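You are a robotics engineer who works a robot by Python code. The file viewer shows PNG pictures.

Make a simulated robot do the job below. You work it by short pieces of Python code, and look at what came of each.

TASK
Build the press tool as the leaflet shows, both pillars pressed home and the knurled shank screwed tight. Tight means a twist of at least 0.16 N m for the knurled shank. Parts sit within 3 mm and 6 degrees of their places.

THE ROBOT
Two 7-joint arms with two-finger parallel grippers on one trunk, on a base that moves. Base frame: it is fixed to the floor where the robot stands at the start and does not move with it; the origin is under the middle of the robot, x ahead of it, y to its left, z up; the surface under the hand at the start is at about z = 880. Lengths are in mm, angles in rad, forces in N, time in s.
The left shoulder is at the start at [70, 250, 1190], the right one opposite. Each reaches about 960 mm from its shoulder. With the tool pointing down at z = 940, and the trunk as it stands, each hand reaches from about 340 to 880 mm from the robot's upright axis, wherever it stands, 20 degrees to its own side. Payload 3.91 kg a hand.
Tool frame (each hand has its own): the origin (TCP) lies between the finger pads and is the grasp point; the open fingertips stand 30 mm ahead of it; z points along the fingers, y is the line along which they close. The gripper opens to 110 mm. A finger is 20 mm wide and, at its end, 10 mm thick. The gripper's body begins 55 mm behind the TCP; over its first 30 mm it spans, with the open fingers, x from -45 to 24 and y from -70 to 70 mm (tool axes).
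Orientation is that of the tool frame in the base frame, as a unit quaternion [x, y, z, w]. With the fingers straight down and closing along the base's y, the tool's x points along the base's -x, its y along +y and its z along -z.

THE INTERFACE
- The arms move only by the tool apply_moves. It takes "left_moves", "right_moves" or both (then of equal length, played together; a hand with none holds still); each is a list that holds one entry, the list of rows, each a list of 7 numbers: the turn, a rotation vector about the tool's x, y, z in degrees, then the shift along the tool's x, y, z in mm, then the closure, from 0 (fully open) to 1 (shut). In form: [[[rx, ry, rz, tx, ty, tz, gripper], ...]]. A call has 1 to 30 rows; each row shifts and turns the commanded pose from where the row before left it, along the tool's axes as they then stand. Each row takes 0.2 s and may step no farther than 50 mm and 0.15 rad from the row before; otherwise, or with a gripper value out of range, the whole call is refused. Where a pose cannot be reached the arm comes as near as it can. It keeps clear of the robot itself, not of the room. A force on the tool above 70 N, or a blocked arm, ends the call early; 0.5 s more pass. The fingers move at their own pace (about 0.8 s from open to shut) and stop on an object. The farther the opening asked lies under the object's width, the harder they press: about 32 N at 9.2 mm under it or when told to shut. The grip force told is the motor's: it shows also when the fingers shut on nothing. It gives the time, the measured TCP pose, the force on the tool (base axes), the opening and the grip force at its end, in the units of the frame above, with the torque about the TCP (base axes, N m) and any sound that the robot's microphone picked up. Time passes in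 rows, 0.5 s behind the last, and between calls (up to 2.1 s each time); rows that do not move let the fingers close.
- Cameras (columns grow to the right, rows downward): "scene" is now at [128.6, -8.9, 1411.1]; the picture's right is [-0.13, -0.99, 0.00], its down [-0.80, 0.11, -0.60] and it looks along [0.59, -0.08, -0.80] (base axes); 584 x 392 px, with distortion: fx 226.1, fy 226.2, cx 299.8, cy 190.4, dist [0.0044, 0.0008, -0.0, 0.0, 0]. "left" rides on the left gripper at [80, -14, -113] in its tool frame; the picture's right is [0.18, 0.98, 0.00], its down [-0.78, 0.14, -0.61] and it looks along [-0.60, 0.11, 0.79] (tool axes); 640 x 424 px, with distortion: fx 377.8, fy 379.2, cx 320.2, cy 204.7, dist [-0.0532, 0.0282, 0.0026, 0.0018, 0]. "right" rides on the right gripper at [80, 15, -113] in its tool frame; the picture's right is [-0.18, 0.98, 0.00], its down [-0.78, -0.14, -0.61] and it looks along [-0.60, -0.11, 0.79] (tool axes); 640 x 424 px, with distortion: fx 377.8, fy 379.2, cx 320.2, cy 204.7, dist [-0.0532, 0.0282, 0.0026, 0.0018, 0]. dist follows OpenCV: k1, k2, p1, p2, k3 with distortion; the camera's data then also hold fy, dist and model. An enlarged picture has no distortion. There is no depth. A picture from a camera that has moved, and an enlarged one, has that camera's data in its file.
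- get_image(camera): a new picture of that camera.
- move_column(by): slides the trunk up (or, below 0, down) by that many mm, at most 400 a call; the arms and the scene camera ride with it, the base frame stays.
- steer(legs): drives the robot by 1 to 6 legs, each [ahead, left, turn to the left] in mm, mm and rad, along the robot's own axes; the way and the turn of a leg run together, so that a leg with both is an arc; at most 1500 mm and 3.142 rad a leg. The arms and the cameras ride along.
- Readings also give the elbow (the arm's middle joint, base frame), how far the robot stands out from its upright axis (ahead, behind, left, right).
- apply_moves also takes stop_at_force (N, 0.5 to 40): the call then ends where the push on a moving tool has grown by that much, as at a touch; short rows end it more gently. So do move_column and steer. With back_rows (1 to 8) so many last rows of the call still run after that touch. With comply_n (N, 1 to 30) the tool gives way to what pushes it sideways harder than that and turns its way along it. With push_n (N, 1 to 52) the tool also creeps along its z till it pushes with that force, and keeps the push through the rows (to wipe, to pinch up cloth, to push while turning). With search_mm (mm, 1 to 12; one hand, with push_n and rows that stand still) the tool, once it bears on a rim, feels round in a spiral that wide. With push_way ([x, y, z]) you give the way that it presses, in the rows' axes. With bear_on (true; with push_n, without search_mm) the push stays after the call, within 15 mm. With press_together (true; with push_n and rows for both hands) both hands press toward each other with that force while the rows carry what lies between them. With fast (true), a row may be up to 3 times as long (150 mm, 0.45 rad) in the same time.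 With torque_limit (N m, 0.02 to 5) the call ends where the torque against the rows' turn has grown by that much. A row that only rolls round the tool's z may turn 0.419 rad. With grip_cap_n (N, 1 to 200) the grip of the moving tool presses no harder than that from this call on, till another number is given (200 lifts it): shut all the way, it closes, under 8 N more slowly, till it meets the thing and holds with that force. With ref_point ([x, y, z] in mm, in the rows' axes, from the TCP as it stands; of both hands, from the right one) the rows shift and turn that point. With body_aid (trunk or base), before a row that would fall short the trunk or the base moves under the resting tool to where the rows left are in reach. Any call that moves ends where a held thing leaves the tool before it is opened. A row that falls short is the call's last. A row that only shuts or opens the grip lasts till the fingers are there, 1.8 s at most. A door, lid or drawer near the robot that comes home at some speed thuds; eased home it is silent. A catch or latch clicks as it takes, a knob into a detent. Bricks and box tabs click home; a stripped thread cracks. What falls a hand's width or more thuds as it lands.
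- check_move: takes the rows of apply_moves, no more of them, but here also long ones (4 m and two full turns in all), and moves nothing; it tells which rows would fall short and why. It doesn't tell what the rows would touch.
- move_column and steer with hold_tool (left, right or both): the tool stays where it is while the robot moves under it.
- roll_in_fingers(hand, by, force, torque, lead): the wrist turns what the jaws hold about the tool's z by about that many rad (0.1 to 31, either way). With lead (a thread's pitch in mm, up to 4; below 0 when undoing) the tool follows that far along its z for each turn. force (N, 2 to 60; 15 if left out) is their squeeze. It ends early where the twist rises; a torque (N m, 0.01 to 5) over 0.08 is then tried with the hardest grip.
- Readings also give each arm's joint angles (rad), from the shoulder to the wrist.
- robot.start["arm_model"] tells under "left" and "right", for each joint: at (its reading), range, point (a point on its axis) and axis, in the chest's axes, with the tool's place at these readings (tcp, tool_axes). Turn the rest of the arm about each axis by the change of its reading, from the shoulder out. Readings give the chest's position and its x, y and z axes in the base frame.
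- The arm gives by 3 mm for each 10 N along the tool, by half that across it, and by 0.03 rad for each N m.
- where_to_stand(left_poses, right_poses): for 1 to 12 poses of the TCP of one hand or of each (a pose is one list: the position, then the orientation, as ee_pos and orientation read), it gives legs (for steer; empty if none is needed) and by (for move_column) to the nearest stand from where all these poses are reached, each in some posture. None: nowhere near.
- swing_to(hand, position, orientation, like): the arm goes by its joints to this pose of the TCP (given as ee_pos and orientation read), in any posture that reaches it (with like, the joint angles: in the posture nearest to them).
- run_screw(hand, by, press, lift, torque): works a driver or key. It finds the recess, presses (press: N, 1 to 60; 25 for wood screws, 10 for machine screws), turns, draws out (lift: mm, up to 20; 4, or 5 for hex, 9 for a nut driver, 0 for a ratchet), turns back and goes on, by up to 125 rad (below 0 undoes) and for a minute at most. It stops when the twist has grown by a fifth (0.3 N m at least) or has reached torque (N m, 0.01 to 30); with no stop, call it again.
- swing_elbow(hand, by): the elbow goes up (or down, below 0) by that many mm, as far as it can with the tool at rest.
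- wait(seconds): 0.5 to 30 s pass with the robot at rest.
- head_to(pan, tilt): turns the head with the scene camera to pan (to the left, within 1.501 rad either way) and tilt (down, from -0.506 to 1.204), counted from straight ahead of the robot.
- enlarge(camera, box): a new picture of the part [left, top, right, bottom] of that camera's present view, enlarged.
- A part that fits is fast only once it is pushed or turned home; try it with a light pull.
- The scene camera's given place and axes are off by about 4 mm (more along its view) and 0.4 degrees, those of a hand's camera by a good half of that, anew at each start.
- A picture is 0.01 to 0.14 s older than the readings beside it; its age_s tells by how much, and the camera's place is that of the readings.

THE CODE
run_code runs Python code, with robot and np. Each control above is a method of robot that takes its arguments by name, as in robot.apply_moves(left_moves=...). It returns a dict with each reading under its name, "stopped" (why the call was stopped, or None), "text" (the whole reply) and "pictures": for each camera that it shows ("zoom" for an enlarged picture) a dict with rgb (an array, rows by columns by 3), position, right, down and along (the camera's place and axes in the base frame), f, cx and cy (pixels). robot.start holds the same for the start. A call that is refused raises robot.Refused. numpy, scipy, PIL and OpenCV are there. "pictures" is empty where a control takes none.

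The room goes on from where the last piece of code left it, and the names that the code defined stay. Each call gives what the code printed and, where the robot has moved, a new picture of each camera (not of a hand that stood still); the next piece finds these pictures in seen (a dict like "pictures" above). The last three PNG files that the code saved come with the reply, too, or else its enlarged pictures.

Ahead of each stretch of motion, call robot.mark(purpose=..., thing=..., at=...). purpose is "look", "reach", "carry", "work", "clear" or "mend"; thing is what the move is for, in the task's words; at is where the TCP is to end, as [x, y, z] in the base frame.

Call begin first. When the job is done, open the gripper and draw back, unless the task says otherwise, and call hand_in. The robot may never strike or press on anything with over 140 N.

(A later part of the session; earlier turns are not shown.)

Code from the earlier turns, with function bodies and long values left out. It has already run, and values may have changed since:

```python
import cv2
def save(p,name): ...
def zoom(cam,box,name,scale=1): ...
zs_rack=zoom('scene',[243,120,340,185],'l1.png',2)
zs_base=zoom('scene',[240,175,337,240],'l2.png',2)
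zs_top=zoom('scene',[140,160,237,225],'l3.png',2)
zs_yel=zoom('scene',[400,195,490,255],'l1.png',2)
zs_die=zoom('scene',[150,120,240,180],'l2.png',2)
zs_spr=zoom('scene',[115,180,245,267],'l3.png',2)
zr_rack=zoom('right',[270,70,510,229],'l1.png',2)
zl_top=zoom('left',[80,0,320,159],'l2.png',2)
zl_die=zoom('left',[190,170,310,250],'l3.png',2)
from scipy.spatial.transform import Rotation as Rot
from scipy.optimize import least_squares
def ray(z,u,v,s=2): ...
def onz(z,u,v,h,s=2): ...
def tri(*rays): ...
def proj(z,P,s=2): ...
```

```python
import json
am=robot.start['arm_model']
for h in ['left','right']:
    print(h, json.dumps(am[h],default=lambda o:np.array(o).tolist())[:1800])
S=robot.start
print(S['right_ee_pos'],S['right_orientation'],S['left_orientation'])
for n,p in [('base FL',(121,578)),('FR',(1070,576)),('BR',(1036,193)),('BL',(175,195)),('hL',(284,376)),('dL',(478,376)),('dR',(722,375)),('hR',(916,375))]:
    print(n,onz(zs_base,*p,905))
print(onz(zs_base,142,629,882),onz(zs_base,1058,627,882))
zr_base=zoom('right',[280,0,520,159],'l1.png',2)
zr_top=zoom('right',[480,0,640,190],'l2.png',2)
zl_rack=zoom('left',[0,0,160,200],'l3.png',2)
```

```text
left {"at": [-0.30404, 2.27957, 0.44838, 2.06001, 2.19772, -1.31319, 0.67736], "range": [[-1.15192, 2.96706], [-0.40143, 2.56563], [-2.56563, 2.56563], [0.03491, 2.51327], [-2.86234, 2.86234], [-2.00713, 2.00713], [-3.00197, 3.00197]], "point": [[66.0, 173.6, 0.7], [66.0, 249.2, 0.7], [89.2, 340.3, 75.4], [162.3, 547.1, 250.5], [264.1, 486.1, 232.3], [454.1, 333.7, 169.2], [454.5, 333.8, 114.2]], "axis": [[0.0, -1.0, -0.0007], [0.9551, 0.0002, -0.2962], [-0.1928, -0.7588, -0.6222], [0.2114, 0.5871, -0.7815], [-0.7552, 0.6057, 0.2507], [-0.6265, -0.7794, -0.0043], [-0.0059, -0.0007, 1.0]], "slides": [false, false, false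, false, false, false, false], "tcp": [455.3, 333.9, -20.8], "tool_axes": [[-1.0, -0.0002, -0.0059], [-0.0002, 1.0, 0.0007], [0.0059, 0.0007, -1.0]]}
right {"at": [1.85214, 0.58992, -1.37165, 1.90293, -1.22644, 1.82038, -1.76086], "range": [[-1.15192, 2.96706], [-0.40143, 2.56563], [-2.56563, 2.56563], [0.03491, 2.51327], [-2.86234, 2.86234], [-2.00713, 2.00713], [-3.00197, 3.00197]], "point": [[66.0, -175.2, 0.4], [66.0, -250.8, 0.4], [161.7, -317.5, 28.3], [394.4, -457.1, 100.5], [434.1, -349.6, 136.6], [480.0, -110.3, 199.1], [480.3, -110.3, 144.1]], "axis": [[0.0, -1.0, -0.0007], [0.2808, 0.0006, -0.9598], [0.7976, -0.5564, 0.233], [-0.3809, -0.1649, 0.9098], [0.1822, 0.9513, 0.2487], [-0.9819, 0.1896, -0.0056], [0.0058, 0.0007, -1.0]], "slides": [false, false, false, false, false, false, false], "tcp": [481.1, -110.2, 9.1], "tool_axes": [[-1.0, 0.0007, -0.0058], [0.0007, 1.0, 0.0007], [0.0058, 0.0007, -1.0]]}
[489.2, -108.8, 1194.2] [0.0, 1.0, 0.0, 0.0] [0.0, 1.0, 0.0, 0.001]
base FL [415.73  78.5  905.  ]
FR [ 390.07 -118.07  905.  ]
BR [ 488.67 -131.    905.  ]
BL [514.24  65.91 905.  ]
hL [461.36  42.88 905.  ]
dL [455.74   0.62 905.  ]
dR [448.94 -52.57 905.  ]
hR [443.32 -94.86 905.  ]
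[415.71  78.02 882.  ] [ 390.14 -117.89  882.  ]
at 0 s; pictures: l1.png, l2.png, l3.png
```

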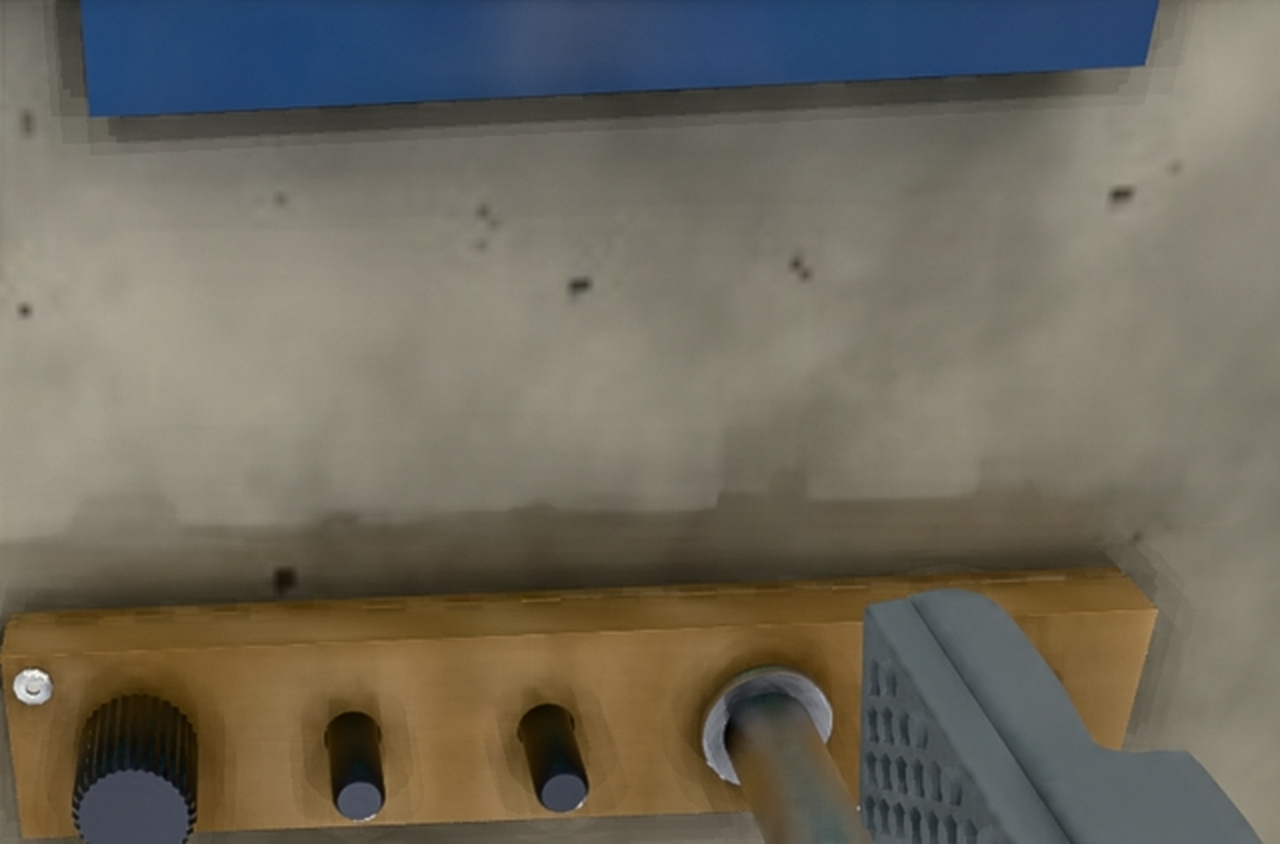

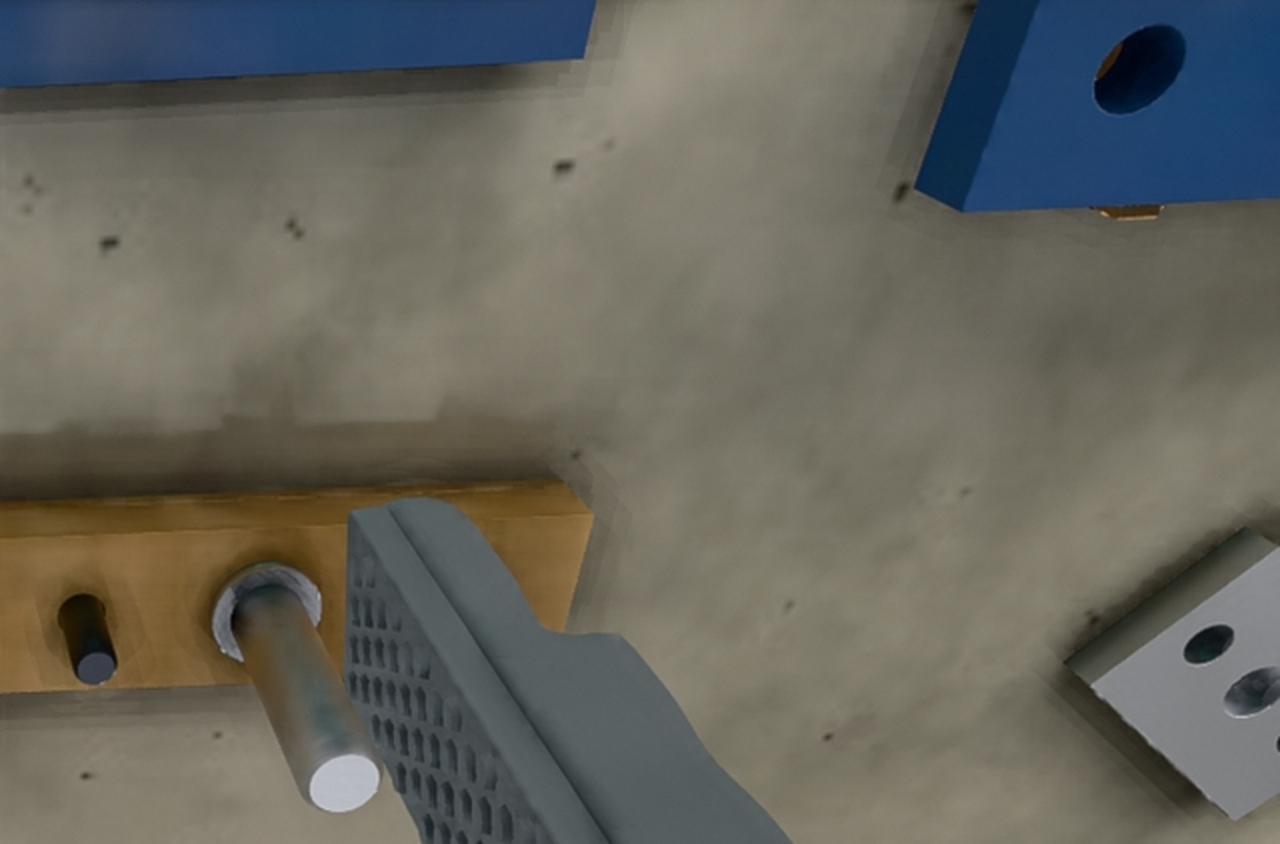

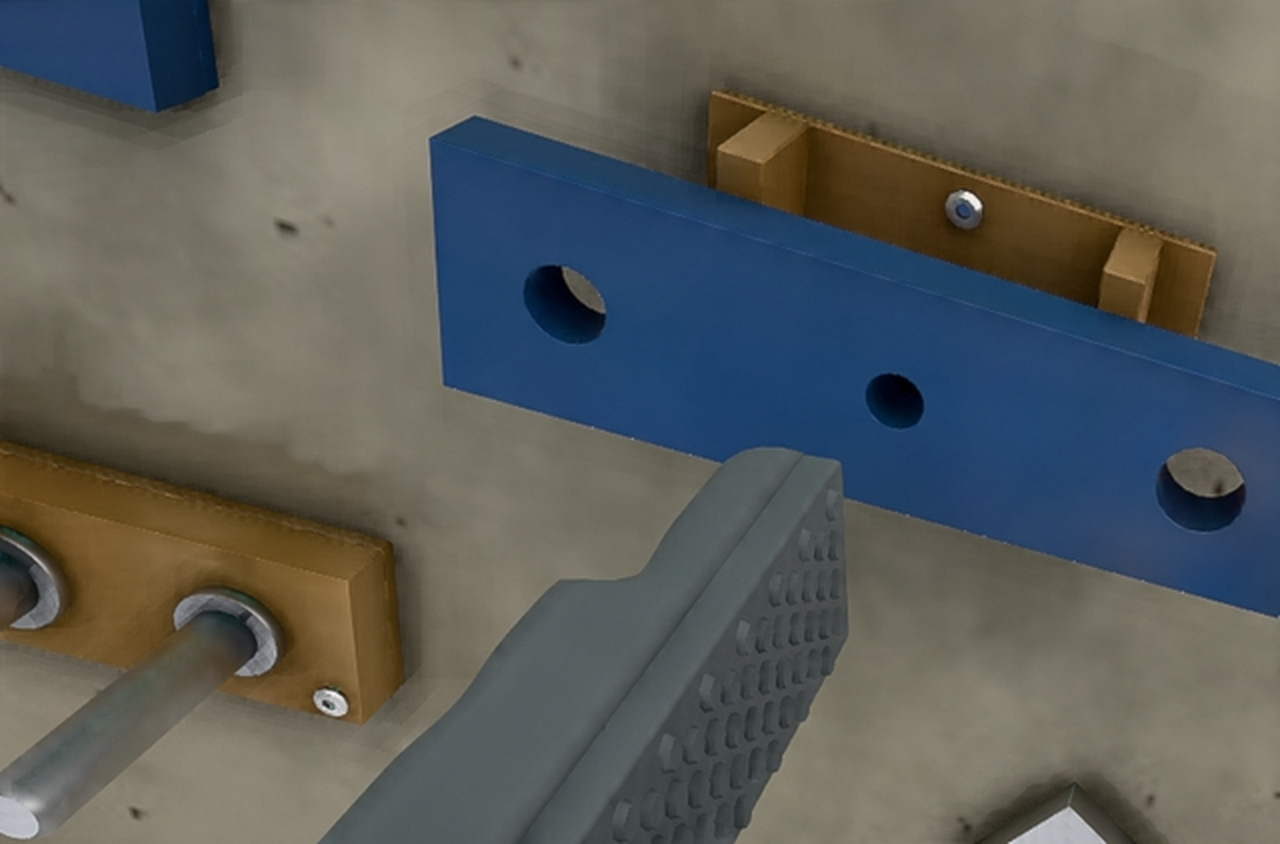

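```python
PAR={}  # name: [value, prior, sigma]
def par(n,v,s=1e3): PAR[n]=[v,v,s]
for c,sp,sa in [('scene',3.0,0.3),('left',1.8,0.18),('right',1.8,0.18)]:
    for i in range(3):
        par(f'{c}_t{i}',0,sp*(1.5 if i==2 else 1)); par(f'{c}_r{i}',0,sa)
par('zt',880,5)
def P2(p,o,a,b,z):  # a along the row (to the left), b away from robot
    th=np.radians(p[o+'_th']); return np.array([p[o+'_x']-np.sin(th)*a+np.cos(th)*b,p[o+'_y']+np.cos(th)*a+np.sin(th)*b,z])
for n,v in dict(B_x=452,B_y=-26,B_th=-7.5,B_L=98,B_W=50,B_h=24,ph=70,dh=27,
  T_x=532,T_y=233,T_th=-7.5,T_L=96,T_W=27,T_z=942,T_h=19,
  R_x=630,R_y=-50,R_th=-7.5,R_L=128,R_W=22,R_z=906,R_thin=100,R_thick=45,R_d1=-5,R_d2=-50,R_s=-98,Pz=993,Dz=938,Sz=945,
  D_x=722,D_y=282,D_th=-46,D_L=42,D_W=26,D_h=12,Y_x=400,Y_y=-400,Y_th=-80,Y_h=12).items(): par(n,v)
PT={}
for nm,(sa,sb) in dict(FL=(1,-1),FR=(-1,-1),BR=(-1,1),BL=(1,1)).items():
    PT['B'+nm]=lambda p,sa=sa,sb=sb:P2(p,'B',sa*p['B_L'],sb*p['B_W'],p['zt']+p['B_h'])
    PT['B'+nm+'b']=lambda p,sa=sa,sb=sb:P2(p,'B',sa*p['B_L'],sb*p['B_W'],p['zt'])
    PT['T'+nm]=lambda p,sa=sa,sb=sb:P2(p,'T',sa*p['T_L'],sb*p['T_W'],p['T_z'])
    PT['T'+nm+'b']=lambda p,sa=sa,sb=sb:P2(p,'T',sa*p['T_L'],sb*p['T_W'],p['T_z']-p['T_h'])
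    PT['R'+nm]=lambda p,sa=sa,sb=sb:P2(p,'R',sa*p['R_L'],sb*p['R_W'],p['R_z'])
    for o in 'DY':
        PT[o+nm]=lambda p,sa=sa,sb=sb,o=o:P2(p,o,sa*p['D_L'],sb*p['D_W'],p['zt']+p[o+'_h'])
        PT[o+nm+'b']=lambda p,sa=sa,sb=sb,o=o:P2(p,o,sa*p['D_L'],sb*p['D_W'],p['zt'])
for nm,k,sg in [('hL','ph',1),('hR','ph',-1),('dL','dh',1),('dR','dh',-1),('m','dh',0)]:
    PT['B'+nm]=lambda p,k=k,sg=sg:P2(p,'B',sg*p[k],0,p['zt']+p['B_h'])
    PT['T'+nm]=lambda p,k=k,sg=sg:P2(p,'T',sg*p[k],0,p['T_z'])
    for o in 'DY': PT[o+nm]=lambda p,k=k,sg=sg,o=o:P2(p,o,sg*p[k],0,p['zt']+p[o+'_h'])
for nm,zz in [('thin','Pz'),('thick','Pz'),('d1','Dz'),('d2','Dz'),('s','Sz')]:
    PT[nm]=lambda p,nm=nm,zz=zz:P2(p,'R',p['R_'+nm],0,p[zz])
def free(n,v,table=False):
    par(n+'_x',v[0]);par(n+'_y',v[1])
    if table: PT[n]=lambda p:np.array([p[n+'_x'],p[n+'_y'],p['zt']])
    else:
        par(n+'_z',v[2]); PT[n]=lambda p:np.array([p[n+'_x'],p[n+'_y'],p[n+'_z']])
OBS=[]
def obs(cam,z,d,sig=2.0,s=2):
    zz={k:v for k,v in z.items() if k!='rgb'}
    for n,uv in d.items(): OBS.append((cam,zz,n,np.array(uv,float),sig,s))
def corr(cam,z,p=None):
    p=p or cur()
    Rm=np.array([z['right'],z['down'],z['along']]).T
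    U,_,Vt=np.linalg.svd(Rm);Rm=U@Vt
    pos=z['position']+Rm@np.array([p[f'{cam}_t{i}'] for i in range(3)])
    Rm=Rm@Rot.from_rotvec(np.radians([p[f'{cam}_r{i}'] for i in range(3)])).as_matrix()
    o=dict(z);o.update(position=pos,right=Rm[:,0],down=Rm[:,1],along=Rm[:,2]);return o
def cur(): return {k:v[0] for k,v in PAR.items()}
EXTRA=[]
def solve(show=True,thr=2.0):
    names=list(PAR)
    def res(x):
        p=dict(zip(names,x));r=[];cache={}
        for cam,z,n,uv,sig,s in OBS:
            if id(z) not in cache: cache[id(z)]=corr(cam,z,p)
            r+=list((proj(cache[id(z)],PT[n](p),s)-uv)/sig)
        for f in EXTRA: r+=list(np.atleast_1d(f(p)))
        r+=[(p[k]-PAR[k][1])/PAR[k][2] for k in names]
        return np.array(r)
    so=least_squares(res,[PAR[k][0] for k in names],loss='soft_l1',f_scale=2)
    global SD
    C=np.linalg.inv(so.jac.T@so.jac);SD=dict(zip(names,np.sqrt(np.diag(C))))
    for k,v in zip(names,so.x):PAR[k][0]=v
    r=so.fun[:2*len(OBS)].reshape(-1,2)
    print('rms',np.sqrt((r**2).mean()))
    for o,e in zip(OBS,r):
        if np.linalg.norm(e)>thr: print('  big',o[0],o[2],e*o[4])
    if show: print(', '.join(f'{k}={PAR[k][0]:.2f}±{SD[k]:.2f}' for k in names))
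def pt(n): return PT[n](cur())
free('scrR',[595,-168,910]);free('scrL',[660,70,910]);free('scrT',[505,237,890])
free('spA',[545,85,880],1);free('spB',[580,-120,880],1);free('spC',[520,-60,880],1)
obs('scene',zs_rack,dict(thick=(379,172),thin=(145,171),d1=(598,353),d2=(776,353),s=(973,341),scrR=(1057,477),scrL=(116,385),RFL=(73,505),RFR=(1086,504),RBR=(1072,374),RBL=(96,374),spB=(827,581)))
obs('right',zr_rack,dict(thick=(918,565),d1=(616,425),d2=(410,433),s=(181,451),scrR=(78,318),RFL=(1221,240),RFR=(47,288),RBR=(68,471),spB=(334,210)))
obs('scene',zs_base,dict(BFL=(121,578),BFR=(1070,576),BBR=(1036,193),BBL=(175,195),BhL=(284,376),BdL=(478,376),BdR=(722,375),BhR=(916,375),BFLb=(142,629),BFRb=(1058,627),spA=(158,154),spC=(612,111)))
obs('right',zr_base,dict(BBR=(90,117),BBL=(1145,65),spA=(1120,195),spC=(579,287)))
obs('scene',zs_top,dict(TFL=(101,378),TFR=(991,377),TBR=(1037,187),TBL=(193,188),ThL=(263,280),Tm=(580,280),ThR=(897,280),TFLb=(147,430),TFRb=(1016,428),TBRb=(1059,239),scrT=(637,515)))
obs('left',zl_top,dict(TFL=(1210,519),TFR=(73,170),TBR=(90,478),TBL=(1133,768),ThL=(1036,609),Tm=(653,498),ThR=(241,377),TFLb=(1212,478),TFRb=(129,141),scrT=(740,259)))
obs('right',zr_top,dict(TBR=(963,211),TBRb=(915,188),ThR=(1140,69),DBR=(1091,686),DBRb=(1065,663),DdR=(1209,644)))
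obs('left',zl_rack,dict(BBL=(156,112),BBLb=(218,86),spA=(286,228),RFL=(348,580),RBL=(360,723),scrL=(330,702),thin=(15,818)))
obs('scene',zs_die,dict(DFR=(500,506),DBR=(678,385),DBL=(476,250),DFL=(300,362),DdR=(553,419),Dm=(487,373),DdL=(423,328),DFRb=(519,542)))
obs('left',zl_die,dict(DFR=(555,220),DBR=(227,418),DBL=(672,822),DFL=(988,653),DdR=(470,401),Dm=(615,539),DdL=(754,670),DFRb=(572,156)))
obs('scene',zs_yel,dict(YFL=(311,269),YBL=(517,183),YBR=(830,529),YFR=(612,630),YdL=(466,284),Ym=(563,395),YdR=(665,512),YFRb=(580,658),YFLb=(282,302)))
solve()
```

```text
rms 0.3751141557186368
scene_t0=0.05±1.62, scene_r0=-0.33±0.12, scene_t1=0.20±1.60, scene_r1=0.07±0.10, scene_t2=-3.97±2.51, scene_r2=0.09±0.10, left_t0=-0.74±1.69, left_r0=-0.04±0.11, left_t1=0.36±1.37, left_r1=0.07±0.14, left_t2=4.79±2.26, left_r2=0.03±0.11, right_t0=0.27±1.52, right_r0=-0.01±0.14, right_t1=-0.39±1.41, right_r1=0.07±0.12, right_t2=-3.04±2.21, right_r2=-0.10±0.11, zt=879.40±3.06, B_x=448.98±1.90, B_y=-26.29±1.50, B_th=-7.56±0.14, B_L=99.81±0.59, B_W=49.91±0.33, B_h=23.50±0.49, ph=70.04±0.42, dh=27.01±0.21, T_x=534.24±2.10, T_y=235.08±1.57, T_th=-7.52±0.14, T_L=95.80±0.54, T_W=26.68±0.19, T_z=938.67±2.73, T_h=19.40±0.36, R_x=632.35±2.49, R_y=-50.88±1.67, R_th=-7.68±0.16, R_L=129.85±0.78, R_W=23.72±0.26, R_z=902.87±2.99, R_thin=100.84±0.73, R_thick=45.12±0.53, R_d1=-5.13±0.40, R_d2=-49.99±0.47, R_s=-99.70±0.69, Pz=990.77±2.61, Dz=932.76±2.88, Sz=936.84±2.90, D_x=723.69±2.94, D_y=283.34±1.88, D_th=-45.48±0.18, D_L=41.79±0.28, D_W=26.76±0.19, D_h=13.11±0.34, Y_x=345.54±2.07, Y_y=-410.70±3.30, Y_th=-75.28±0.25, Y_h=12.94±0.51, scrR_x=598.22±2.71, scrR_y=-170.06±2.16, scrR_z=906.80±3.54, scrL_x=665.26±2.74, scrL_y=69.13±1.53, scrL_z=905.56±3.09, scrT_x=506.54±2.09, scrT_y=238.67±1.61, scrT_z=886.11±3.06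, spA_x=542.20±2.16, spA_y=73.27±1.42, spB_x=594.99±2.42, spB_y=-110.86±1.87, spC_x=540.63±2.18, spC_y=-38.53±1.59
at 0 s; pictures: none, as the robot has not moved
```

```python
p=cur()
def dia(cam,z,a,b,h): 
    c=corr(cam,z); return np.linalg.norm(onz(c,*a,h)-onz(c,*b,h))
hb=p['zt']+p['B_h']
print('base holes',dia('scene',zs_base,(247,376),(321,376),hb),dia('scene',zs_base,(450,376),(507,376),hb),dia('scene',zs_base,(871,375),(962,375),hb))
print('thin',dia('scene',zs_rack,(113,186),(181,186),p['Pz']-4),'thick',dia('scene',zs_rack,(338,186),(423,186),p['Pz']-4),'tops',dia('scene',zs_rack,(120,171),(170,171),p['Pz']),dia('scene',zs_rack,(345,172),(413,172),p['Pz']))
print('collars',dia('scene',zs_rack,(146,430),(245,430),p['R_z']+3),dia('scene',zs_rack,(351,430),(464,430),p['R_z']+3))
print('dowel',dia('scene',zs_rack,(574,362),(622,362),p['Dz']-2),'shank',dia('scene',zs_rack,(917,345),(1029,345),p['Sz']))
print('top holes',dia('left',zl_top,(979,600),(1093,618),p['T_z']),dia('left',zl_top,(618,492),(690,504),p['T_z']),dia('left',zl_top,(190,368),(293,386),p['T_z']))
print('die holes',dia('left',zl_die,(416,398),(524,404),p['zt']+13),dia('left',zl_die,(548,535),(683,543),p['zt']+13))
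cs=corr('scene',zs_spr)
for h in [915,920,925,930]:
    print(h,onz(cs,128,173,h),onz(cs,931,472,h),dia('scene',zs_spr,(871,478),(992,466),h),dia('scene',zs_spr,(888,476),(972,468),h))
print(onz(cs,205,242,p['zt']),onz(cs,968,532,p['zt']))
for n in ['thin','thick','d1','d2','s','BhL','BhR','BdL','BdR','Bm','Tm','Dm','Ym']: print(n,pt(n))
zl_spr=zoom('left',[320,50,410,120],'l1.png',2)
zr_f=zoom('right',[130,90,530,300],'l2.png',2)
```

```text
base holes 16.364796011451602 12.607796800655294 20.142311623966673
thin 16.084988863809066 thick 20.11231614971351 tops 11.774230210205948 16.012566148189787
collars 25.794093921022625 29.44922935910114
dowel 12.150010463092435 shank 28.154178452221785
top holes 21.19899406022871 12.642660418210978 17.00230073413518
die holes 13.170515242607811 16.946085779938702
915 [520.17 393.79 915.  ] [390.34 151.87 915.  ] 31.781186359831175 22.071690795039103
920 [516.23 389.76 920.  ] [387.69 150.26 920.  ] 31.46284714334936 21.850607646204733
925 [512.28 385.73 925.  ] [385.04 148.65 925.  ] 31.144507926867515 21.629524497370422
930 [508.33 381.7  930.  ] [382.4  147.05 930.  ] 30.82616871038567 21.408441348536083
[518.14 391.12 879.4 ] [389.04 151.63 879.4 ]
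thin [645.83  49.06 990.77]
thick [638.38  -6.17 990.77]
d1 [631.66 -55.97 932.76]
d2 [ 625.66 -100.42  932.76]
s [ 619.02 -149.69  936.84]
BhL [458.19  43.14 902.89]
BhR [439.77 -95.72 902.89]
BdL [452.53   0.49 902.89]
BdR [445.43 -53.07 902.89]
Bm [448.98 -26.29 902.89]
Tm [534.24 235.08 938.67]
Dm [723.69 283.34 892.51]
Ym [ 345.54 -410.7   892.33]
at 0 s; pictures: l1.png, l2.png
```

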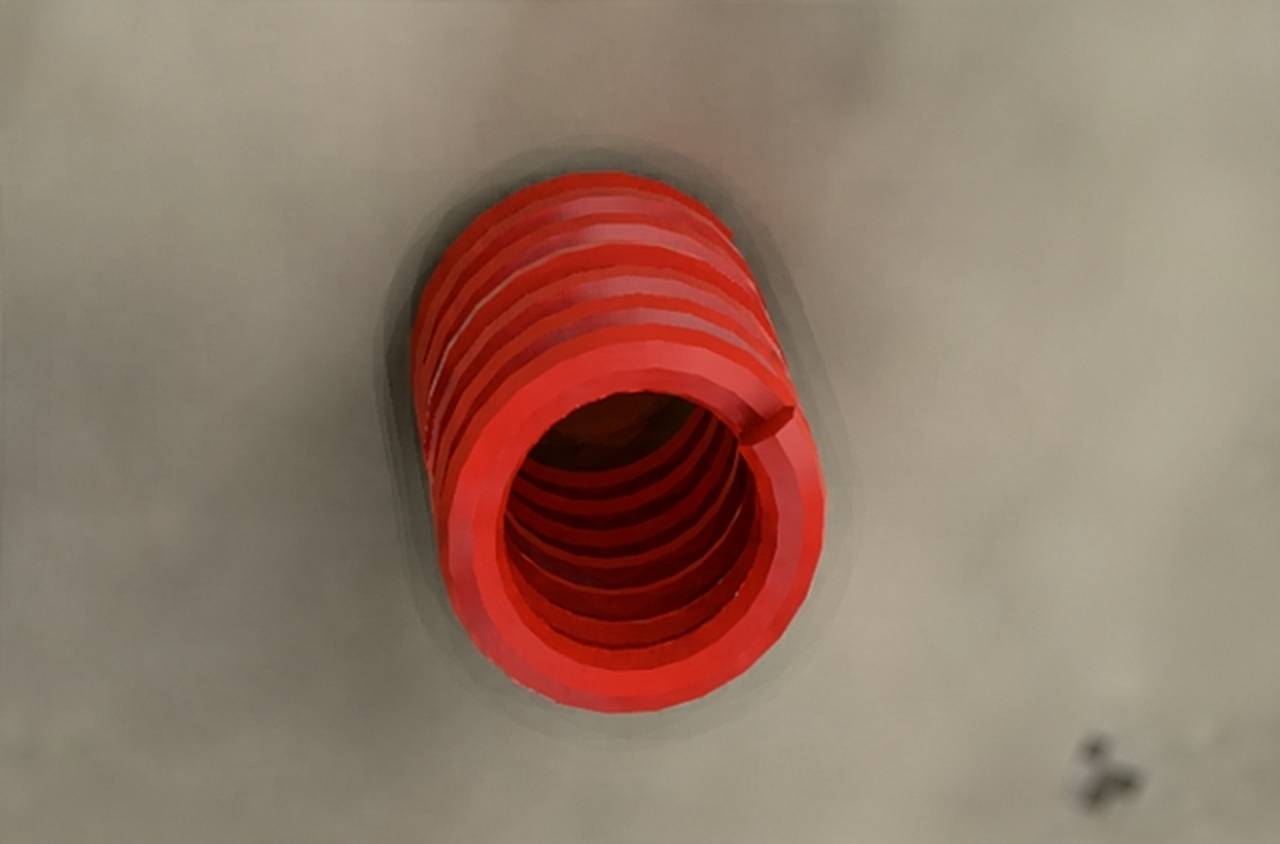

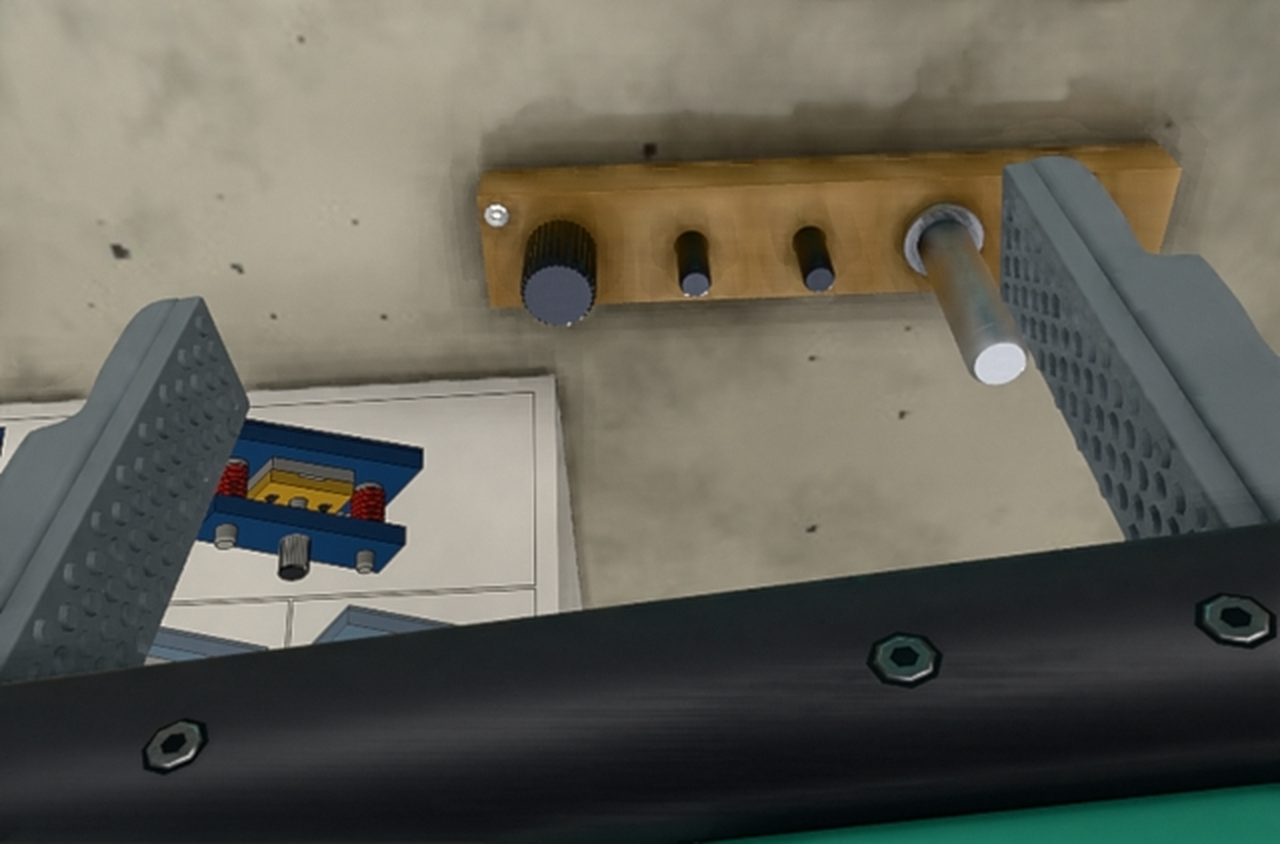

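```python
def pose(r,h): return np.array(r[h+'_ee_pos'],float),Rot.from_quat(r[h+'_orientation'])
P0,R0=pose(S,'right')
for cc in [zr_f,corr('right',zr_f)]:
  for sx in (10,-10):
    for sy in (-55,55):
        print(sx,sy,proj(cc,P0+R0.apply([sx,sy,30])))
zf1=zoom('right',[150,140,240,200],'l1.png',2)
zf2=zoom('right',[420,100,510,160],'l2.png',2)
def down(yaw):  # yaw (deg): heading of the tool's x axis in the base frame
    a=np.radians(yaw); x=np.array([np.cos(a),np.sin(a),0]); z=np.array([0,0,-1.]); return Rot.from_matrix(np.array([x,np.cross(z,x),z]).T)
def rel(Pa,Ra,Pb,Rb,g):
    return list(np.degrees((Ra.inv()*Rb).as_rotvec()))+list(Ra.inv().apply(Pb-Pa))+[g]
def chk(h,wps,r=None):
    Pa,Ra=pose(r or last,h);rows=[]
    for Pb,yaw in wps:
        Pb=np.array(Pb,float);Rb=down(yaw);rows.append(rel(Pa,Ra,Pb,Rb,0));Pa,Ra=Pb,Rb
    o=robot.check_move(**{h+'_moves':[[list(map(float,x)) for x in rows]]});print(o['text'])
last=S
for yaw in (82.4,-97.6):
    print('right',yaw);chk('right',[((646,49,1060),yaw),((646,49,950),yaw),((646,49,1000),yaw),((458,43,1000),yaw),((458,43,950),yaw),((458,43,1050),yaw),((625,-100,1050),yaw),((625,-100,940),yaw),((445,-53,1040),yaw),((445,-53,940),yaw)])
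```

```text
10 -55 [197.89 274.73]
10 55 [1006.09  139.69]
-10 -55 [250.1  391.24]
-10 55 [1002.98  274.73]
10 -55 [202.09 279.72]
10 55 [995.23 149.33]
-10 -55 [252.91 394.01]
-10 55 [992.66 281.24]
right 82.4
every row is in reach
right -97.6
right hand would fall short: row 1, 2, 3, 4, 7, 8, 9 (row 1: joint 7 at its end (1 is at the shoulder); short by 62.0 mm and 0.332 rad; another posture of the arm reaches the last pose; with body_aid the robot looks for a place from which the rows are in reach)
at 0 s; pictures: scene, l1.png, l2.png
```

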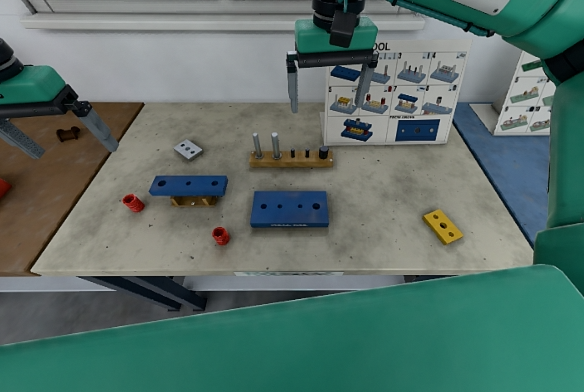

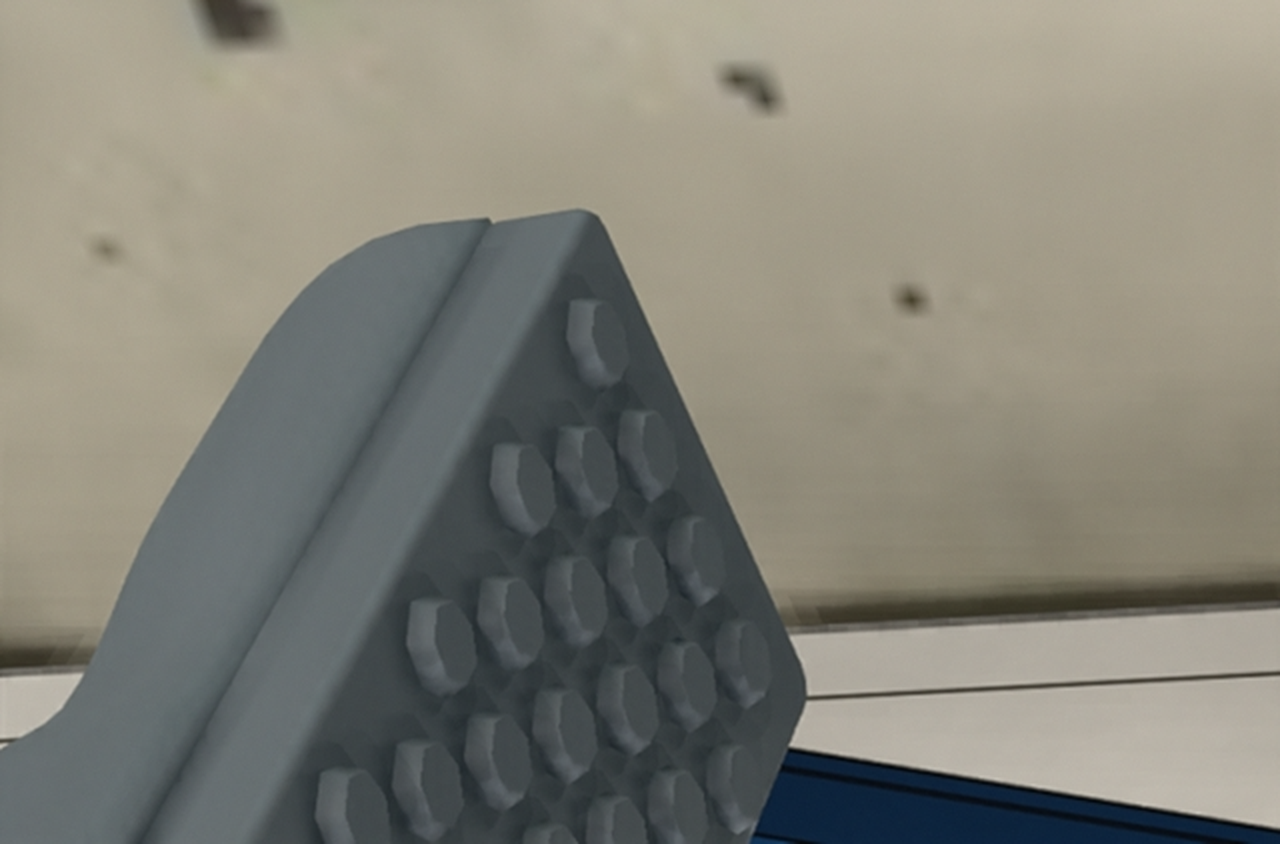

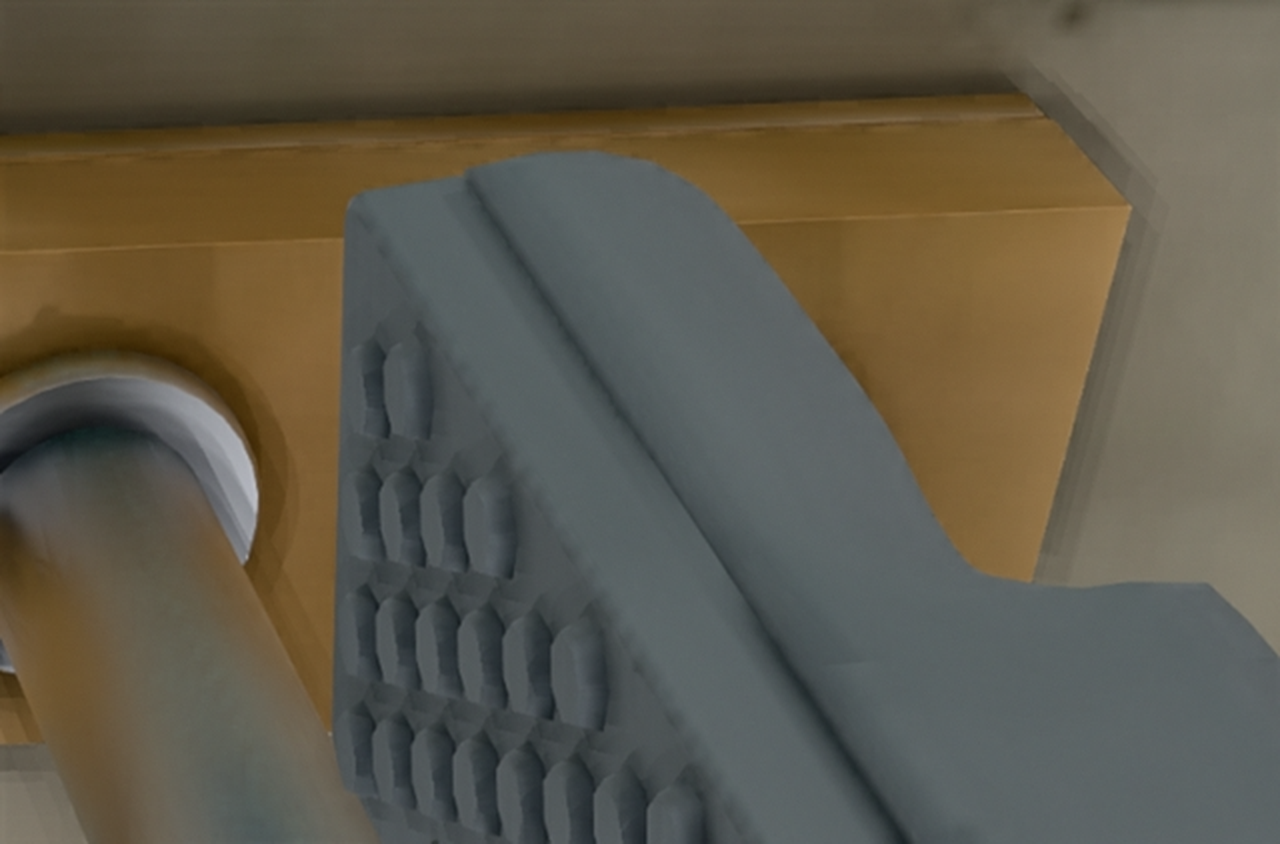

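```python
zf3=zoom('left',[130,90,220,150],'l1.png',2)
zf4=zoom('left',[415,140,505,200],'l2.png',2)
cs=corr('scene',zs_rack); print('leaflet bottom left',onz(cs,973,307,880))
cs=corr('scene',S['pictures']['scene'])
print(onz(cs,447,146,880,1),onz(cs,322,112,880,1),'table front',onz(cs,31,273,880,1),onz(cs,400,273,880,1))
for h in (1000,1050,1100,1150): print(h,onz(cs,471,39,h,1))
```

```text
leaflet bottom left [ 691.67 -169.03  880.  ]
[ 632.63 -585.27  880.  ] [ 879.52 -199.35  880.  ] table front [363.55 580.24 880.  ] [ 248.61 -259.34  880.  ]
1000 [1146.59 -910.75 1000.  ]
1050 [1023.4  -801.84 1050.  ]
1100 [ 900.2  -692.93 1100.  ]
1150 [ 777.   -584.03 1150.  ]
at 0 s; pictures: l1.png, l2.png
```

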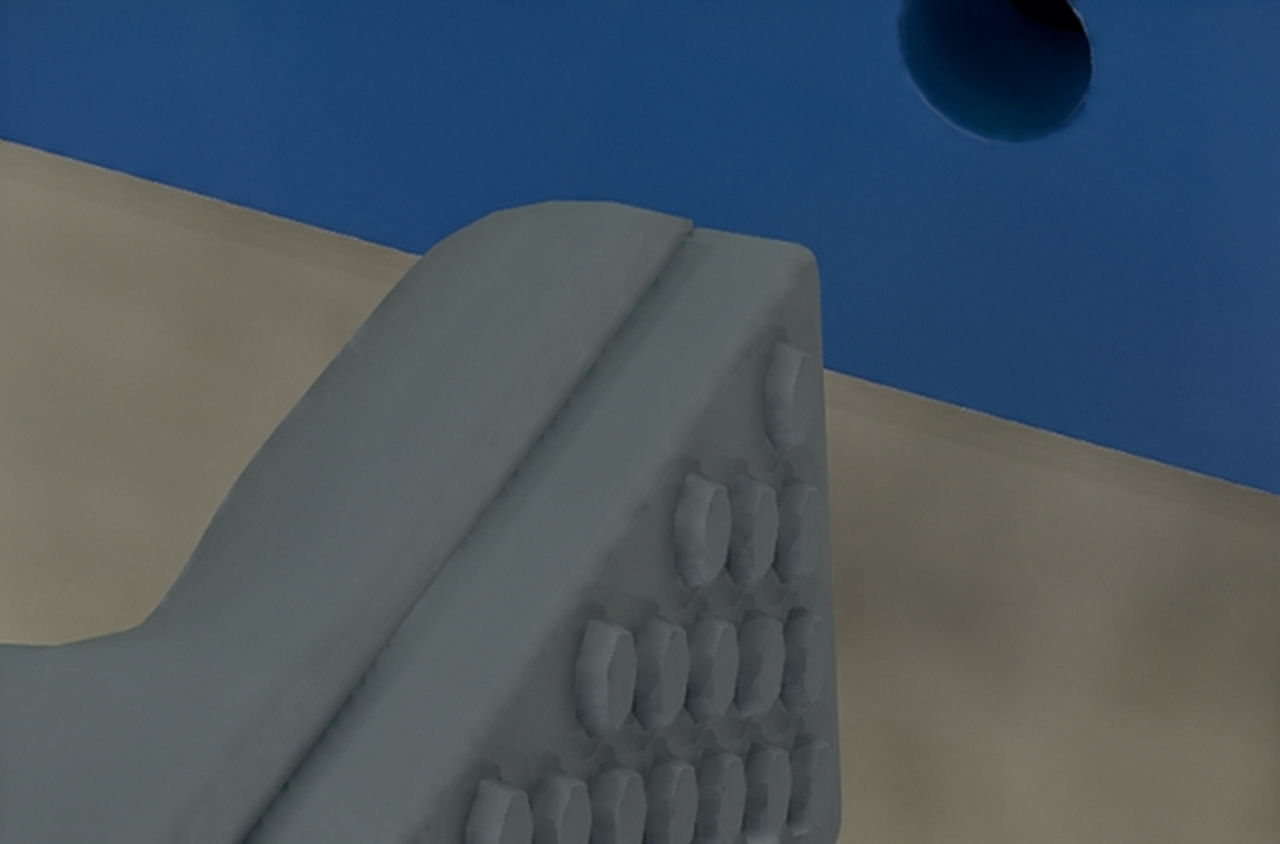

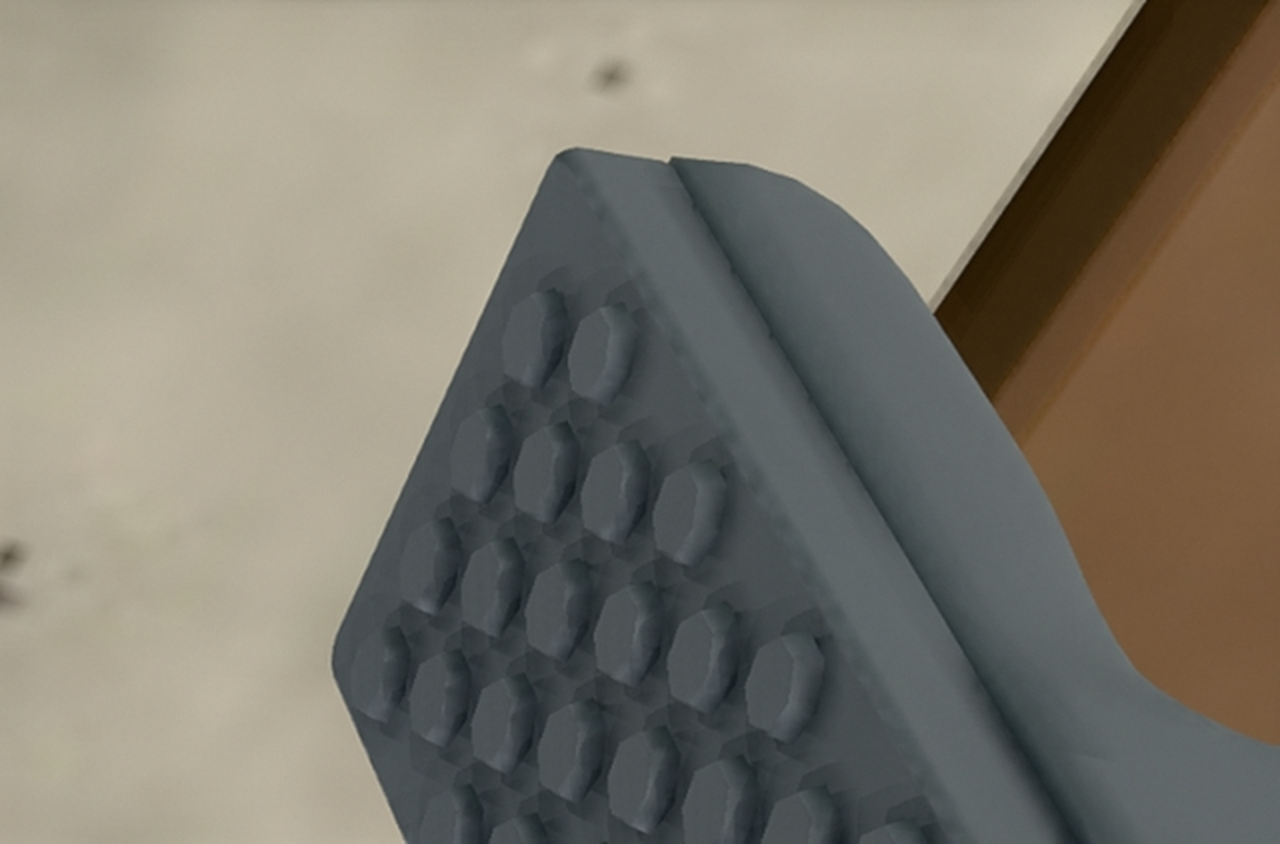

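```python
par('fw',9.5,0.7);par('fg',0.5,0.5);par('fz',30,1.5)
def fing(tag,r,h):
    P,R=pose(r,h);op=r[h+'_opening']
    for a,sx in (('n',1),('f',-1)):
        for b,sy in (('L',-1),('R',1)):
            PT[tag+a+b]=lambda p,sx=sx,sy=sy:P+R.apply([sx*p['fw'],sy*(op/2+p['fg']),p['fz']])
fing('r0',S,'right');fing('l0',S,'left')
obs('right',zf1,dict(r0nL=(592,205),r0fL=(812,690)),8);obs('right',zf2,dict(r0nR=(348,193),r0fR=(337,785)),8)
obs('left',zf3,dict(l0nL=(817,245),l0fL=(842,838)),8);obs('left',zf4,dict(l0nR=(561,145),l0fR=(326,660)),8)
free('sp1',[518,391,918]);
obs('left',zl_spr,dict(sp1=(634,528)),8);obs('scene',zs_spr,dict(sp1=(128,173)),3)
solve()
for n in ['thin','thick','d1','d2','s','BhL','BhR','BdL','BdR','Bm','Tm','Dm','Ym']: print(n,pt(n))

from scipy.spatial.transform import Slerp
def clo(op): return float(np.clip(1-op/110,0,1))
GR={'left':0.0,'right':0.0}
def plan(h,wps,op=None,v=40,rnd=25,r=None,gspan=(0,0.7),acc=14,w=0.13):
    """wps: list of (P, Rot or yaw); corners rounded; eased in and out. returns rows"""
    Pa,Ra=pose(r or last,h)
    Ps=[Pa]+[np.array(x[0],float) for x in wps]
    Rs=[Ra]+[x[1] if isinstance(x[1],Rot) else down(x[1]) for x in wps]
    n=len(Ps)-1; L=[np.linalg.norm(Ps[i+1]-Ps[i]) for i in range(n)]
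    sl=Slerp(range(n+1),Rot.concatenate(Rs))
    us=np.linspace(0,n,200*n+1)
    pos=np.array([np.interp(us,range(n+1),[q[k] for q in Ps]) for k in range(3)]).T
    for i in range(1,n):
        rr=rnd[i-1] if np.ndim(rnd) else rnd
        a=min(rr/max(L[i-1],1e-6),0.5);b=min(rr/max(L[i],1e-6),0.5)
        if rr<=0: continue
        A=Ps[i]+a*(Ps[i-1]-Ps[i]);B=Ps[i]+b*(Ps[i+1]-Ps[i])
        m=(us>=i-a)&(us<=i+b);t=((us[m]-(i-a))/(a+b))[:,None]
        pos[m]=(1-t)**2*A+2*t*(1-t)*Ps[i]+t**2*B
    rs=sl(us)
    ds=np.maximum(np.linalg.norm(np.diff(pos,axis=0),axis=1),(rs[:-1].inv()*rs[1:]).magnitude()*v/w)+1e-9
    s=np.r_[0,np.cumsum(ds)];T=s[-1]
    for N in range(1,200):
        st=np.array([min(v,acc*(i+1),acc*0.8*(N-i)) for i in range(N)],float)
        if st.sum()>=T:break
    sk=np.cumsum(st)*T/st.sum()
    g0=GR[h];g1=g0 if op is None else clo(op);rows=[]
    for k in sk:
        u=min(np.interp(k,s,us),n);Pb=np.array([np.interp(k,s,pos[:,j]) for j in range(3)]);Rb=sl([u])[0]
        f=np.clip((k/T-gspan[0])/max(gspan[1]-gspan[0],1e-6),0,1)
        rows.append([float(x) for x in rel(Pa,Ra,Pb,Rb,g0+(g1-g0)*f)]);Pa,Ra=Pb,Rb
    return rows
def rep(h,r=None):
    r=r or last;P,R=pose(r,h);M=R.as_matrix()
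    print(f"t={r['t']} {h} P={P} yaw={np.degrees(np.arctan2(M[1,0],M[0,0])):.2f} tilt={np.degrees(M[:2,2])} F={r[h+'_ft_force']} T={r[h+'_torque']} op={r[h+'_opening']} grip={r[h+'_finger_force']} stopped={r['stopped']}")
    keys=[k for k in r if k not in S]
    for k in keys: print('   ',k,':',r[k])
def run(h,rows,**kw):
    global last
    for i in range(0,len(rows),30):
        last=robot.apply_moves(**{h+'_moves':[rows[i:i+30]]},**kw); GR[h]=rows[i:i+30][-1][6]
        if last['stopped']:break
    rep(h);return last
def go(h,wps,op=None,kw={},**k): return run(h,plan(h,wps,op,**k),**kw)
def mark(a,b,c): robot.mark(purpose=a,thing=b,at=[float(round(x,1)) for x in c])
print(np.array(plan('right',[(pt('thin')+[0,0,60],82.4)],45)))
```

```text
rms 0.467029929221421
  big right r0fR [ -3.54 -31.06]
scene_t0=0.75±0.95, scene_r0=-0.37±0.11, scene_t1=0.77±1.29, scene_r1=0.03±0.08, scene_t2=-4.03±1.37, scene_r2=0.13±0.07, left_t0=-1.07±0.40, left_r0=0.09±0.10, left_t1=0.72±0.73, left_r1=0.11±0.12, left_t2=4.00±1.31, left_r2=0.14±0.07, right_t0=-0.33±0.33, right_r0=-0.11±0.12, right_t1=-2.46±0.78, right_r1=0.11±0.09, right_t2=-3.17±1.35, right_r2=-0.05±0.07, zt=879.15±1.86, B_x=447.86±0.87, B_y=-26.37±0.46, B_th=-7.59±0.11, B_L=99.71±0.27, B_W=49.84±0.20, B_h=23.55±0.47, ph=70.11±0.21, dh=27.00±0.16, T_x=533.37±0.88, T_y=234.93±0.41, T_th=-7.61±0.09, T_L=95.91±0.21, T_W=26.66±0.13, T_z=938.45±1.64, T_h=19.41±0.34, R_x=631.04±1.16, R_y=-50.94±0.50, R_th=-7.73±0.12, R_L=129.73±0.37, R_W=23.69±0.22, R_z=902.62±1.87, R_thin=100.68±0.50, R_thick=44.97±0.43, R_d1=-5.19±0.39, R_d2=-50.00±0.39, R_s=-99.66±0.44, Pz=990.50±1.72, Dz=932.48±1.84, Sz=936.54±1.90, D_x=722.72±1.40, D_y=283.16±0.64, D_th=-45.54±0.15, D_L=41.78±0.16, D_W=26.74±0.13, D_h=13.13±0.34, Y_x=344.32±1.07, Y_y=-410.33±1.41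, Y_th=-75.29±0.23, Y_h=12.88±0.50, scrR_x=596.95±1.70, scrR_y=-170.04±0.88, scrR_z=906.40±2.68, scrL_x=664.01±1.45, scrL_y=68.96±0.60, scrL_z=905.31±2.04, scrT_x=505.58±0.97, scrT_y=238.58±0.52, scrT_z=885.88±1.89, spA_x=541.06±1.02, spA_y=73.08±0.48, spB_x=593.73±1.22, spB_y=-110.86±0.66, spC_x=539.46±1.07, spC_y=-38.61±0.53, fw=9.79±0.13, fg=0.52±0.43, fz=29.44±1.20, sp1_x=514.66±1.31, sp1_y=388.57±1.07, sp1_z=921.18±2.51
thin [644.58  48.83 990.5 ]
thick [637.09  -6.38 990.5 ]
d1 [630.35 -56.08 932.48]
d2 [ 624.32 -100.48  932.48]
s [ 617.64 -149.69  936.54]
BhL [457.11  43.13 902.7 ]
BhR [438.6  -95.87 902.7 ]
BdL [451.42   0.4  902.7 ]
BdR [444.29 -53.14 902.7 ]
Bm [447.86 -26.37 902.7 ]
Tm [533.37 234.93 938.45]
Dm [722.72 283.16 892.28]
Ym [ 344.32 -410.33  892.03]
[[ 0.    0.    2.49 -3.96  4.02  3.66  0.02]
 [ 0.    0.    4.98 -7.57  8.37  7.33  0.06]
 [ 0.    0.    7.11 -9.73 12.85 10.47  0.13]
 [ 0.    0.    7.11 -8.06 13.96 10.47  0.19]
 [ 0.    0.    7.11 -6.27 14.85 10.47  0.25]
 [ 0.    0.    7.11 -4.39 15.51 10.47  0.31]
 [ 0.    0.    7.11 -2.44 15.94 10.47  0.37]
 [ 0.    0.    7.11 -0.45 16.11 10.47  0.43]
 [ 0.    0.    7.11  1.55 16.05 10.47  0.49]
 [ 0.    0.    7.11  3.53 15.73 10.47  0.56]
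 [ 0.    0.    7.11  5.45 15.17 10.47  0.59]
 [ 0.    0.    7.11  7.28 14.38 10.47  0.59]
 [ 0.    0.    7.11  9.01 13.37 10.47  0.59]
 [ 0.    0.    5.97  8.9  10.21  8.79  0.59]
 [ 0.    0.    3.98  6.61  6.15  5.86  0.59]
 [ 0.    0.    1.99  3.51  2.84  2.93  0.59]]
at 0 s; pictures: none, as the robot has not moved
```

```python
OBS[:]=[o for o in OBS if o[2]!='r0fR']; solve(False)
YAW=90+cur()['B_th']
tp=pt('thin')
mark('reach','thin pillar',[tp[0],tp[1],948])
go('right',[(tp+[0,0,55],YAW)],45)
print(tp+[0,0,55]); print(last['text'])
```

```text
rms 0.3748467037095489
t=4.2 right P=[ 643.6   47.2 1047.6] yaw=82.13 tilt=[-0.01 -0.16] F=[-0.8, 0.6, -0.1] T=[-0.01, 0.0, 0.0] op=44.7 grip=0.1 stopped=None
    right joints allow a turn about the tool's z of : [3.316, -2.618]
[ 644.59   48.86 1045.66]
t: 4.2
left_ee_pos: [463.7, 336.0, 1165.3]
left_orientation: [0.0, 1.0, -0.001, 0.0]
left_ft_force: [-0.9, 0.2, 0.0]
left_torque: [0.02, 0.01, 0.04]
left_opening: 110.1
left_finger_force: 0.0
left_joint angles: [-0.304, 2.279, 0.449, 2.061, 2.199, -1.312, 0.679]
left_elbow: [165.9, 549.9, 1444.4]
right_ee_pos: [643.6, 47.2, 1047.6]
right_orientation: [0.754, 0.657, -0.001, 0.001]
right_ft_force: [-0.8, 0.6, -0.1]
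right_torque: [-0.01, 0.0, 0.0]
right_opening: 44.7
right_finger_force: 0.1
right_joint angles: [1.731, 0.124, -1.686, 1.272, -1.396, 1.529, -0.3]
right_elbow: [464.5, -279.5, 1252.1]
right joints allow a turn about the tool's z of: [3.316, -2.618]
trunk travel left (down, up): [-625.0, 315.0]
robot x, y, heading: [0.2, -4.2, 0.002]
stands out: [702.0, 290.0, 638.0, 352.0]
chest position: [3.9, 1.9, 1190.7]
chest axes: [[1.0, 0.0, -0.0038], [0.0, 1.0, -0.0014], [0.0038, 0.0014, 1.0]]
head pan, tilt: [-0.133, 0.93]
at 4 s; pictures: scene, right
```

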